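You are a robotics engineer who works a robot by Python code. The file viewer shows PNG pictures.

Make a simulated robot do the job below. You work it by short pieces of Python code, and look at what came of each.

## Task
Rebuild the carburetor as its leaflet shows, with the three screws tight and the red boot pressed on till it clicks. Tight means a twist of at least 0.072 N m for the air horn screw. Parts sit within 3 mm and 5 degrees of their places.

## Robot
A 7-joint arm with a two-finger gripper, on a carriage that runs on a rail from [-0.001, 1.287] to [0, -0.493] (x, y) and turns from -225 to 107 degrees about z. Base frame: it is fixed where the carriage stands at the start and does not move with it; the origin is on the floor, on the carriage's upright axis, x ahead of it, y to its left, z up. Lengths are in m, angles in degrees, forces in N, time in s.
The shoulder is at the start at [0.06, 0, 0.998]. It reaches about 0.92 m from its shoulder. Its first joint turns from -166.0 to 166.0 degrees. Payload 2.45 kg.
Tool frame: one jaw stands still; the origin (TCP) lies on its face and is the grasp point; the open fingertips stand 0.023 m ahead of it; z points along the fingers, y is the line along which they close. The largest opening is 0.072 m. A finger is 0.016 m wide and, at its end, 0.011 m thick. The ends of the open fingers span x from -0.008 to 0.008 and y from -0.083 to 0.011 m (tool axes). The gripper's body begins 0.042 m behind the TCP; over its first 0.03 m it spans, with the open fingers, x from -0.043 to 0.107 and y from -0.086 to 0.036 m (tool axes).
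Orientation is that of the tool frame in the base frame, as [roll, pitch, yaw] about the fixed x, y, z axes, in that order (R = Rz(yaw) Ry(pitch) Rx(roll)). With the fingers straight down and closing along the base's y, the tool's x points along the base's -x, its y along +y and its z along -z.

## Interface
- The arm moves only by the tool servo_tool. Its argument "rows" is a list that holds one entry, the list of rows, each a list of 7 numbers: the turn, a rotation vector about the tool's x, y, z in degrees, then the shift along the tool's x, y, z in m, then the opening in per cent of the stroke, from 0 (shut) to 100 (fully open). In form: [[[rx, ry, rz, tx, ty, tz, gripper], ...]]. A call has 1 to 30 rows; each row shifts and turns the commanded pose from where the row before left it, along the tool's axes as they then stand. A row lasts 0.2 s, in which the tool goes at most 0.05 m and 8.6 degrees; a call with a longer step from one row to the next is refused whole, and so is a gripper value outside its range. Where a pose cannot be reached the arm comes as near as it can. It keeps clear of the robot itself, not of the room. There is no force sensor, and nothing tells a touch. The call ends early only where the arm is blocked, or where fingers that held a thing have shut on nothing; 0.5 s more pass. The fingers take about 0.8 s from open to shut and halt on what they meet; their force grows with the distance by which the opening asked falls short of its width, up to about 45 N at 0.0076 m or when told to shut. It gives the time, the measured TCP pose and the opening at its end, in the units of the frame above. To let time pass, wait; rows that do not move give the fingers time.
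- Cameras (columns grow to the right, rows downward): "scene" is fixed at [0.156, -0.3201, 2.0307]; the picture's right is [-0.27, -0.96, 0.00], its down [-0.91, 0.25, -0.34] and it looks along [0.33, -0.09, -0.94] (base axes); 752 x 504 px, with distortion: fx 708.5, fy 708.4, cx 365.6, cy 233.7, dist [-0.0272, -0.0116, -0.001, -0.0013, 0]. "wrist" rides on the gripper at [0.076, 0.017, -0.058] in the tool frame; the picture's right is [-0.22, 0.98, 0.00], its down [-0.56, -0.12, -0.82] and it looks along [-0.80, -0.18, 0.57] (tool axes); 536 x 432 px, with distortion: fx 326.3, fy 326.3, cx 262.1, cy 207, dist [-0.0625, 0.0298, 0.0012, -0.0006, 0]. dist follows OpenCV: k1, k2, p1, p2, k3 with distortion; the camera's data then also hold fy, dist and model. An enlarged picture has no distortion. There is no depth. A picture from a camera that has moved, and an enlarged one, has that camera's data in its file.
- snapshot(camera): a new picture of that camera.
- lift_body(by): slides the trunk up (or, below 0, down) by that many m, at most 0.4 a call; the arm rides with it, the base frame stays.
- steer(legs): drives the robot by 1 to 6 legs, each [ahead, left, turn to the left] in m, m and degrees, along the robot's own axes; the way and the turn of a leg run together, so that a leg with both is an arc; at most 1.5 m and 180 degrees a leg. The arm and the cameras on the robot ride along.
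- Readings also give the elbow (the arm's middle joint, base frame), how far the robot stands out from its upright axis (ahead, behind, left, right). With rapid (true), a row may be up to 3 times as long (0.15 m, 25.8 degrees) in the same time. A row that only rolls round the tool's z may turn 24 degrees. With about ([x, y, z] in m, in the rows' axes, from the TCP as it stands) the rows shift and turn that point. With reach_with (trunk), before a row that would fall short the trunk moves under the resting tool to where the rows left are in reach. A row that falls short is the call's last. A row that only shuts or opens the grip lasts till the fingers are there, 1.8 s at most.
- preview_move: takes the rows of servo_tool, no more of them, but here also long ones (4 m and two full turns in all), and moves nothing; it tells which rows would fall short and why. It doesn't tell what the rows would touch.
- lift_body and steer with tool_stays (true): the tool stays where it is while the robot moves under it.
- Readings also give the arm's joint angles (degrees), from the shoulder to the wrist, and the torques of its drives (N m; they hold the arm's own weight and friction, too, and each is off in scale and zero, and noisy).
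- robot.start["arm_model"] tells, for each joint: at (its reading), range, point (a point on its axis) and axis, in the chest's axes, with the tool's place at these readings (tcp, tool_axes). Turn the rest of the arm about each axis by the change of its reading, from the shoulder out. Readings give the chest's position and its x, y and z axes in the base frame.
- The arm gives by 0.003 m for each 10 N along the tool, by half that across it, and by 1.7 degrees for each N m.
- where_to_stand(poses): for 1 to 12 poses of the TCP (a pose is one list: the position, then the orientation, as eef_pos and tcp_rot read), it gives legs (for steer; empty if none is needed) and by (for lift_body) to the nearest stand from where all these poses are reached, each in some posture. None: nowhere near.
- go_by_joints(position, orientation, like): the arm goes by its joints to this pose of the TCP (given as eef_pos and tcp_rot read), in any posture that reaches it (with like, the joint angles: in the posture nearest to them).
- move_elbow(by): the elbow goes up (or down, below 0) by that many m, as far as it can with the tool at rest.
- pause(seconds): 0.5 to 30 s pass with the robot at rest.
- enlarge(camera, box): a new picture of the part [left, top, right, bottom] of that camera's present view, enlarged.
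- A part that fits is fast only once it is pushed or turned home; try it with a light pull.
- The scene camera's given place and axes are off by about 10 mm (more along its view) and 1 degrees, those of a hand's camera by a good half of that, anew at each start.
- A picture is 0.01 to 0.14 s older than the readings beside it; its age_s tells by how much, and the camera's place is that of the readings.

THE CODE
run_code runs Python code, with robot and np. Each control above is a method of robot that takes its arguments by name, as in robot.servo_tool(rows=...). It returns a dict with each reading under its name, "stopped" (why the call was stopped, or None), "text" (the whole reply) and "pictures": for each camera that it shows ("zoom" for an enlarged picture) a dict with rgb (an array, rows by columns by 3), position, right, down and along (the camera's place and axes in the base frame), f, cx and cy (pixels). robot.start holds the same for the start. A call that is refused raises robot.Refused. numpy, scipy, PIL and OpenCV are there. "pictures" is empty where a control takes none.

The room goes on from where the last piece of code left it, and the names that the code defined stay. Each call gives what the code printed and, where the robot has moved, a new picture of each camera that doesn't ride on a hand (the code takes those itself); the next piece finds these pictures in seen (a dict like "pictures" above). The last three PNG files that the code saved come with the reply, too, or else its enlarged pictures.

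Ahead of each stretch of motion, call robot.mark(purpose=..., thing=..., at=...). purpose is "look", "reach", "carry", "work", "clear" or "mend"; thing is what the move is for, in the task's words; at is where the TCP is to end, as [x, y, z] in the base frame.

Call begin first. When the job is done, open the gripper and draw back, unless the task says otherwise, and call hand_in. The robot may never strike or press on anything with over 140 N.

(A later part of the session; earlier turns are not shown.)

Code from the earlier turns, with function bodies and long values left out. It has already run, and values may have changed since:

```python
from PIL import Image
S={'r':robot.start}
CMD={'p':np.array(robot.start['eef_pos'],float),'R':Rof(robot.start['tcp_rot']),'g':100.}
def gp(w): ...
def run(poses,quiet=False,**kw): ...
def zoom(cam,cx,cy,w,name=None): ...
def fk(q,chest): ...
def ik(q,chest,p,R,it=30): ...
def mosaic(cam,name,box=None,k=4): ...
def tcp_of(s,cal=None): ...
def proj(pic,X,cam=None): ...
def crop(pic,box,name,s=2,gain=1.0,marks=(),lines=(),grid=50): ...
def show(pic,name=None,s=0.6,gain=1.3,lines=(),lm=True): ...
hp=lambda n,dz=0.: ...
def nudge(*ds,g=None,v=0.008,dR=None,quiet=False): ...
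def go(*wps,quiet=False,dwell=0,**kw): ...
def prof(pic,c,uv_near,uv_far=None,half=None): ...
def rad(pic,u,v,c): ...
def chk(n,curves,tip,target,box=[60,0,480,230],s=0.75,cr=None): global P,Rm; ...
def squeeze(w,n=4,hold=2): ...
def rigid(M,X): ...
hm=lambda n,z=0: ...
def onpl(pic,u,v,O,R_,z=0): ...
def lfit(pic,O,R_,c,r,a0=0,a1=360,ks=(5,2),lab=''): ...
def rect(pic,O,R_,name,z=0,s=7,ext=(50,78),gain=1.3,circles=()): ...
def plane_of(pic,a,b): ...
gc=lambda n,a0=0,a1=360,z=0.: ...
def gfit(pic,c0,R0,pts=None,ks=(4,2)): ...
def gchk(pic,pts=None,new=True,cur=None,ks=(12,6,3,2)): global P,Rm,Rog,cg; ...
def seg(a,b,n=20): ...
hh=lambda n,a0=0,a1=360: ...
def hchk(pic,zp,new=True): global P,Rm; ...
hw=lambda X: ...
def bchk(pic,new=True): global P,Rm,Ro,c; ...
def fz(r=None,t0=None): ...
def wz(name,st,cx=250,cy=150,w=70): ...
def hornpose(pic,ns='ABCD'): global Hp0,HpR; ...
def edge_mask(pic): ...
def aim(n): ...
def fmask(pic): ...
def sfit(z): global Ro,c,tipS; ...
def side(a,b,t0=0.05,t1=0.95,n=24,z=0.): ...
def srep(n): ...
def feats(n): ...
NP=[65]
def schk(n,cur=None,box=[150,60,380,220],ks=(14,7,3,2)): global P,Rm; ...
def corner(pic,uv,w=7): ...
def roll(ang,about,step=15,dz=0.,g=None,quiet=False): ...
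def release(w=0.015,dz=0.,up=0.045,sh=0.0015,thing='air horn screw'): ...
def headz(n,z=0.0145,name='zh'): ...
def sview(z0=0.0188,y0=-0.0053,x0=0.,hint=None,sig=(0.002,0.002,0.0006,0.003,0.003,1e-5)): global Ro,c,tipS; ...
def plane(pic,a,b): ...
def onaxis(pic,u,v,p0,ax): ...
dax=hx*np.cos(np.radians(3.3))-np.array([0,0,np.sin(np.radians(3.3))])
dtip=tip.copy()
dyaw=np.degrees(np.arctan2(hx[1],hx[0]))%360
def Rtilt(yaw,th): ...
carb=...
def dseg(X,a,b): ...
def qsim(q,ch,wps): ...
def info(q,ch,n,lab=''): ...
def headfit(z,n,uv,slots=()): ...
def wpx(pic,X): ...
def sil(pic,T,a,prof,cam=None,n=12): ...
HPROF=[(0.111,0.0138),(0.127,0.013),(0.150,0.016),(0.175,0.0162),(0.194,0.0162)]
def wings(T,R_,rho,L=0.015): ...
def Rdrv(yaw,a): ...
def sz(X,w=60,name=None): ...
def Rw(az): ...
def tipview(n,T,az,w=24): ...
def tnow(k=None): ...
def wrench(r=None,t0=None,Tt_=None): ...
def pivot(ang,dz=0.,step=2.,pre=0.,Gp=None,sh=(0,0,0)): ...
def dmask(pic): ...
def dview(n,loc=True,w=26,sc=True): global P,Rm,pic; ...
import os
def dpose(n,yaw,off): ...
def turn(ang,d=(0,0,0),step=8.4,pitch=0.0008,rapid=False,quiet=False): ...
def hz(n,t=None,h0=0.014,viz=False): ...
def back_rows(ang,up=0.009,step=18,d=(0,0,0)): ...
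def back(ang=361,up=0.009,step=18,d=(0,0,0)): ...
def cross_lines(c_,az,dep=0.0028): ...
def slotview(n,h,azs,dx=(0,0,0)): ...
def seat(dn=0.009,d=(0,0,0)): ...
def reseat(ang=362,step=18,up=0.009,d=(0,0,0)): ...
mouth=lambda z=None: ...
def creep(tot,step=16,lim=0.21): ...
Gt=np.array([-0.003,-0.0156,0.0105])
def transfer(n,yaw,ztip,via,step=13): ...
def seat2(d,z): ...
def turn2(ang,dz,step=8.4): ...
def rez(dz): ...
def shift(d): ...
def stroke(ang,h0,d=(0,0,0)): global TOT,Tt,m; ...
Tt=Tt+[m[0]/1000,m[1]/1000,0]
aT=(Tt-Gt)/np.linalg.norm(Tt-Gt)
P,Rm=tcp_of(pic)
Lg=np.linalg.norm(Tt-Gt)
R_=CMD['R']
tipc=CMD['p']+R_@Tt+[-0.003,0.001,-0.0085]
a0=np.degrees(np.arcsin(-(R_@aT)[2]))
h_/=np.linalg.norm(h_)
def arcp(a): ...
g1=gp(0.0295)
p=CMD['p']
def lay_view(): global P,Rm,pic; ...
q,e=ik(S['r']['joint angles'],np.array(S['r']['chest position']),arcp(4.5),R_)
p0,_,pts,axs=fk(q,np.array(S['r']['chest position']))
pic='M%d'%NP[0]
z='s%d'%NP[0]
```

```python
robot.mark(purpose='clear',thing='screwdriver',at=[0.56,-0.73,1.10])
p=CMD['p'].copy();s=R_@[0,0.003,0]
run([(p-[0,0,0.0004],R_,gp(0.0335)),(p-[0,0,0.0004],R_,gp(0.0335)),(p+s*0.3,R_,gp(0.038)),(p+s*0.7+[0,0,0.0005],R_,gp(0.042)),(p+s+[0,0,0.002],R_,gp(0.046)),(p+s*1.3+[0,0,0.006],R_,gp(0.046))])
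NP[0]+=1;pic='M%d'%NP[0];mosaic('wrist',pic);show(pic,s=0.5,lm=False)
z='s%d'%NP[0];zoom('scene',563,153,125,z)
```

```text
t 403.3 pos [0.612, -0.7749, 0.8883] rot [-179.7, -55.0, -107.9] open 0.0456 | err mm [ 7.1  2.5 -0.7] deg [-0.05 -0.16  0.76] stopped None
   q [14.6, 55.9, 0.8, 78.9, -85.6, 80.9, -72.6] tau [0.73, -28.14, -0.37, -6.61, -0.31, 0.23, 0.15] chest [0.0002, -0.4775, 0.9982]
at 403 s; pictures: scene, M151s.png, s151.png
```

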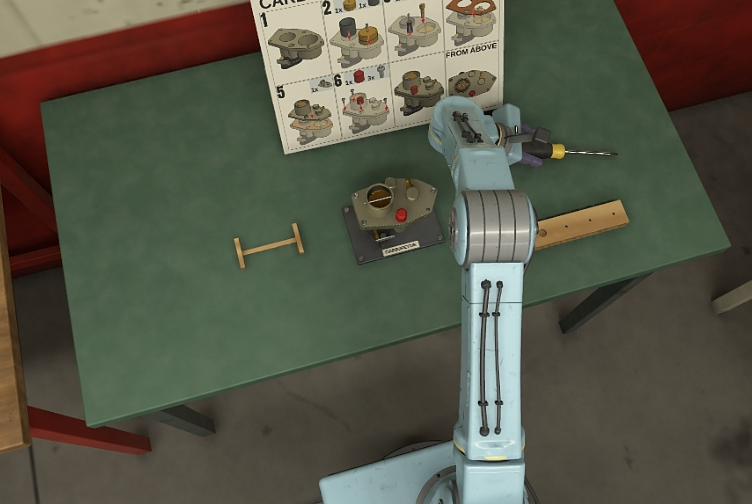

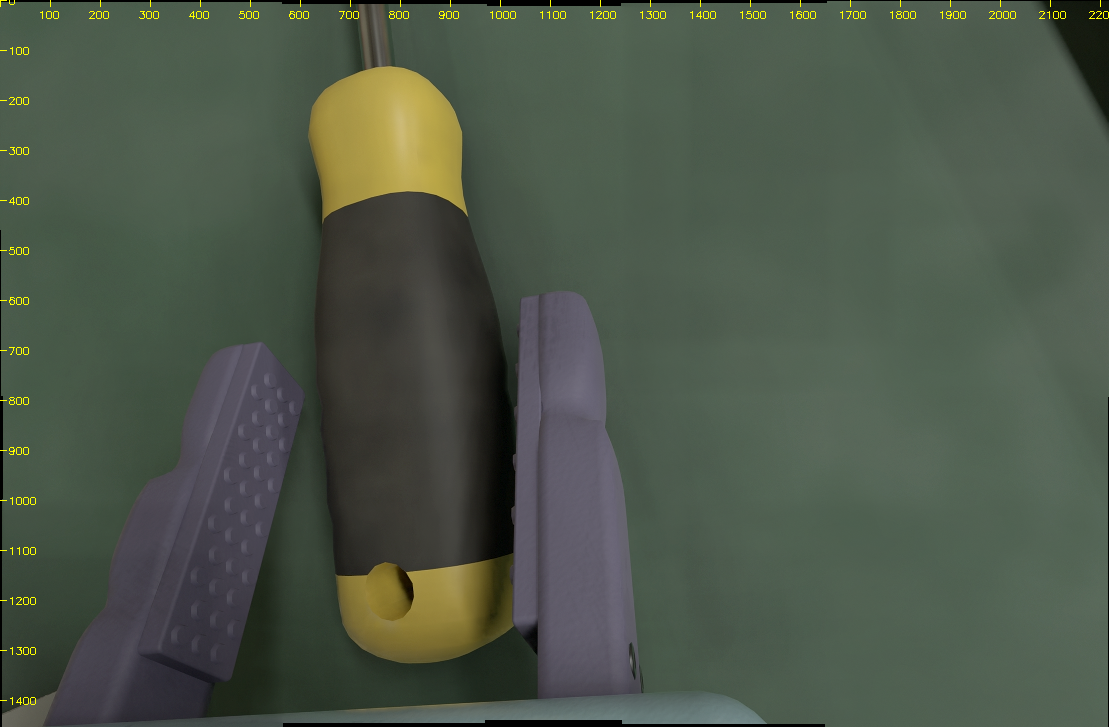

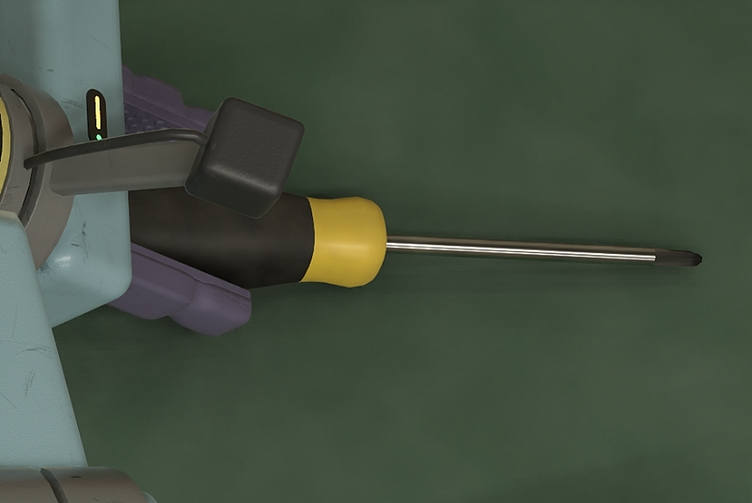

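```python
p=CMD['p'].copy()
go((p+[0,0,0.06],R_,gp(0.058)),([0.555,-0.732,1.10],Rtilt(dyaw,75),100.),w=7)
NP[0]+=1;pic='M%d'%NP[0];mosaic('wrist',pic);show(pic,s=0.6,lm=False)
mosaic('scene','MS5',[220,0,650,290]);show('MS5',s=0.8,lm=False)
for n in 'ABC':
    t=sz(hp(n,0.02),50,'f'+n);hz(n,t,h0=0.012);os.remove(t+'.png')
zoom('scene',563,153,125,'sdF');show('sdF',s=1.2,lm=False,lines=[proj('sdF',c_) for c_ in sil('sdF',dtip,dax,[(0.0,0.0025),(0.1,0.0025)])+sil('sdF',dtip,dax,HPROF)]);os.remove('sdF.png')
```

```text
t 405.7 pos [0.5587, -0.7306, 1.0996] rot [-180.0, -14.9, -107.1] open 0.071 | err mm [ 3.7  1.4 -0.4] deg [ 0.1  -0.03  0.61] stopped None
   q [33.1, 30.1, 18.5, 77.9, -51.2, 89.0, -109.5] tau [1.02, -21.83, 0.81, -8.17, -0.16, -0.35, 0.07] chest [0.0003, -0.4775, 0.9987]
  head A top 11.96 side 0.10 hz fit [(24, 0.24), (28, 0.27)] sd [0.09 0.04]
  head B top 11.92 side 0.07 hz fit [(17, 0.23), (29, 0.27)] sd [0.1  0.05]
  head C top 11.98 side 0.06 hz fit [(21, 0.26), (30, 0.24)] sd [0.08 0.05]
at 406 s; pictures: scene, M152s.png, MS5s.png, sdFs.png
```

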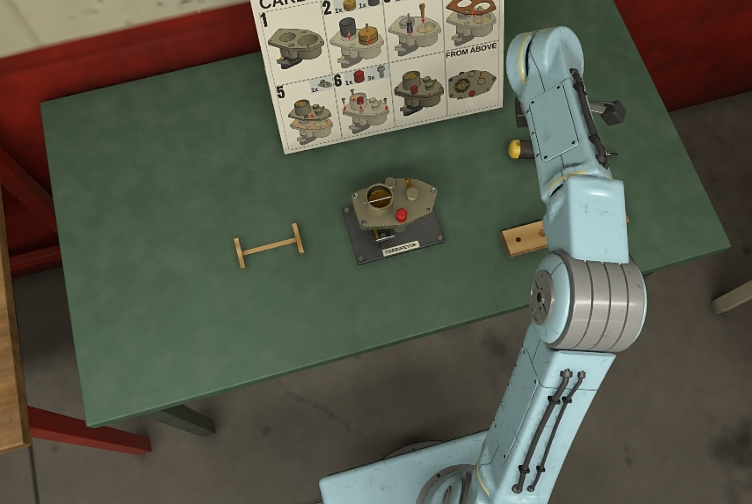

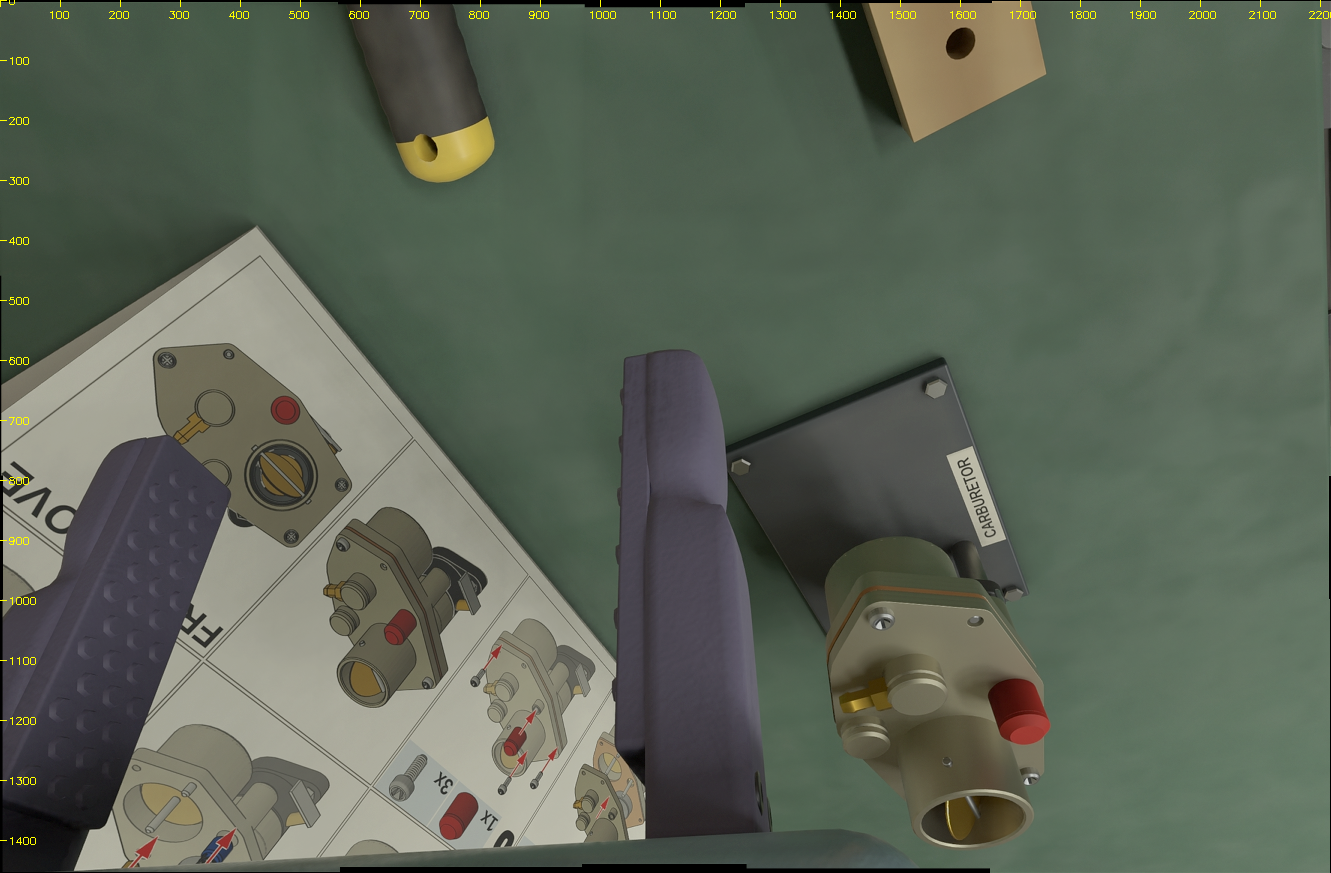

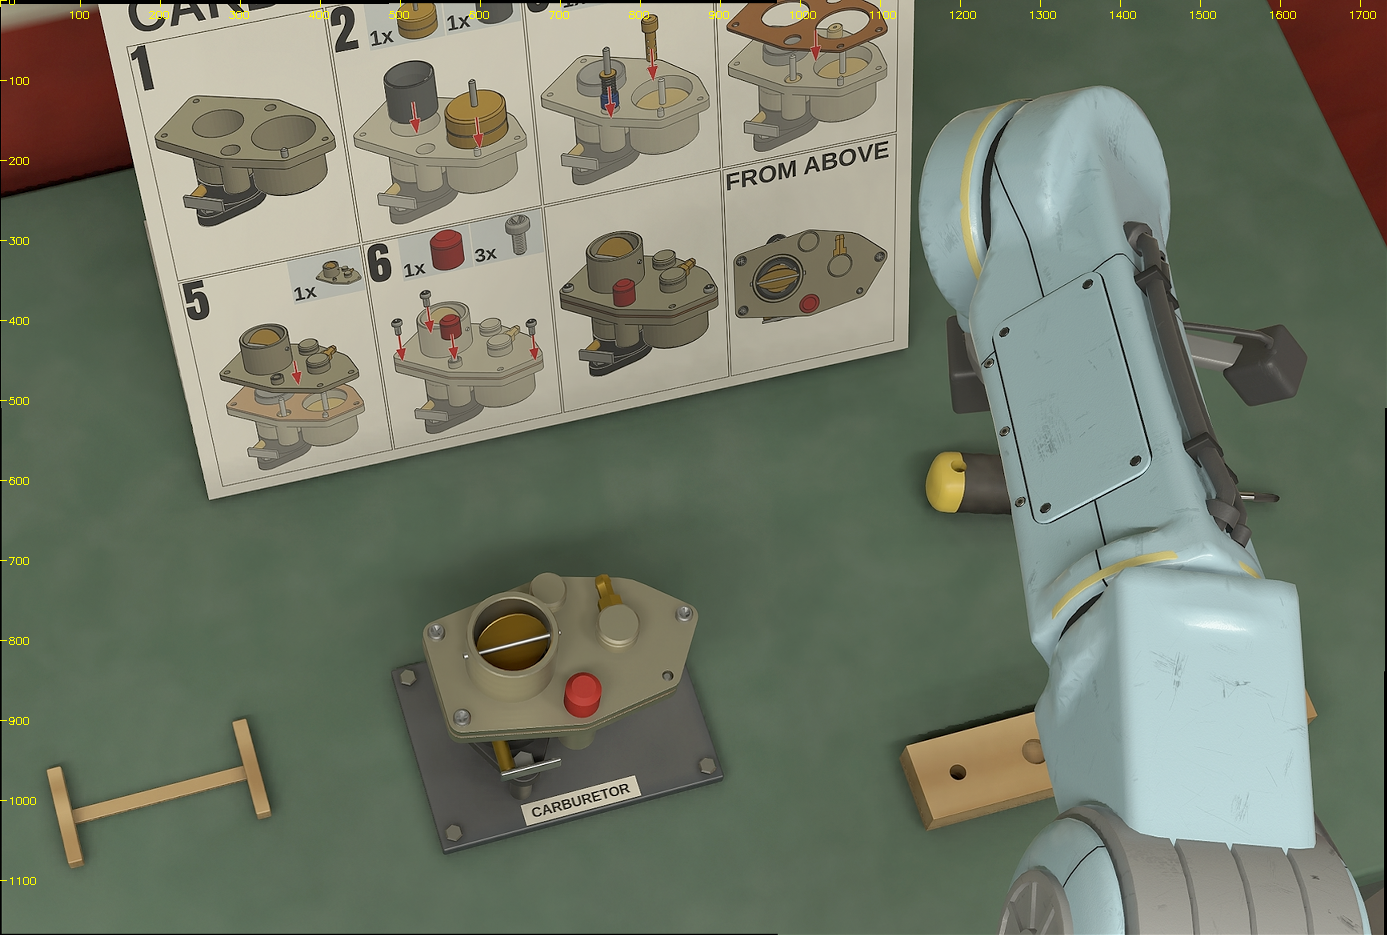

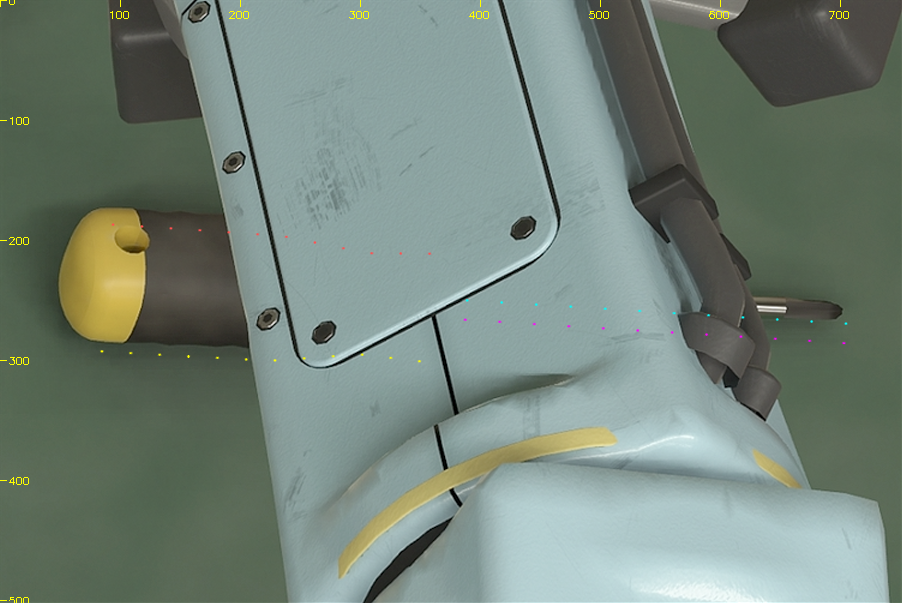

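```python
ims=[]
for n,az in(('A',-13.2+5),('B',10.1+5),('C',166.9+5)):
    z='f'+n;c_=hp(n,0.01195);u,v=proj(z,c_);w=50
    a=crop(z,[u-w,v-w,u+w,v+w],'tmp',4,1.3,grid=0)[:396,:396];b=crop(z,[u-w,v-w,u+w,v+w],'tmp',4,1.3,grid=0,lines=[proj(z,cross_lines(c_,az))])[:396,:396];ims.append(np.vstack([a,b]))
os.remove('tmp.png');Image.fromarray(np.hstack(ims)).save('final_slots.png')
wz('yF',pic,*wpx(pic,hp('P',0.012)),110)
```

```text
at 406 s; pictures: final_slots.png, yF.png
```

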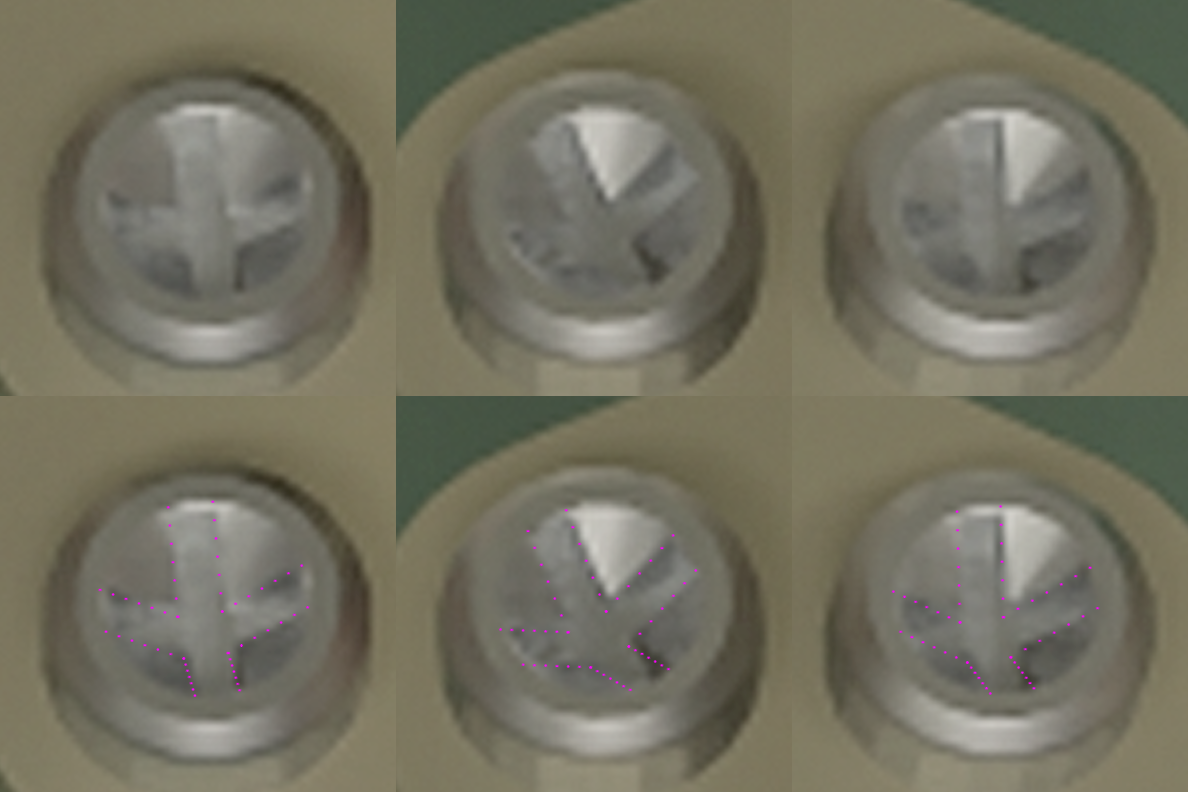

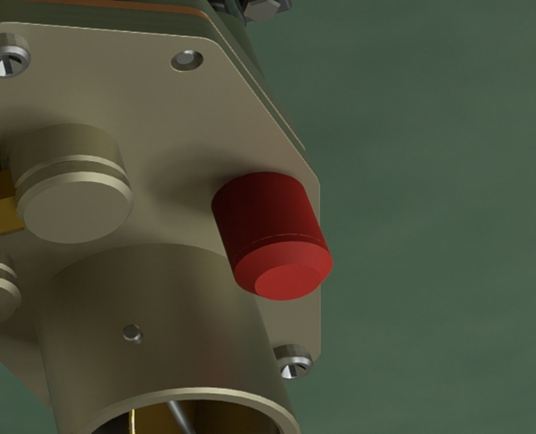

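Request:
hand_in()

```text
Handed in.
```

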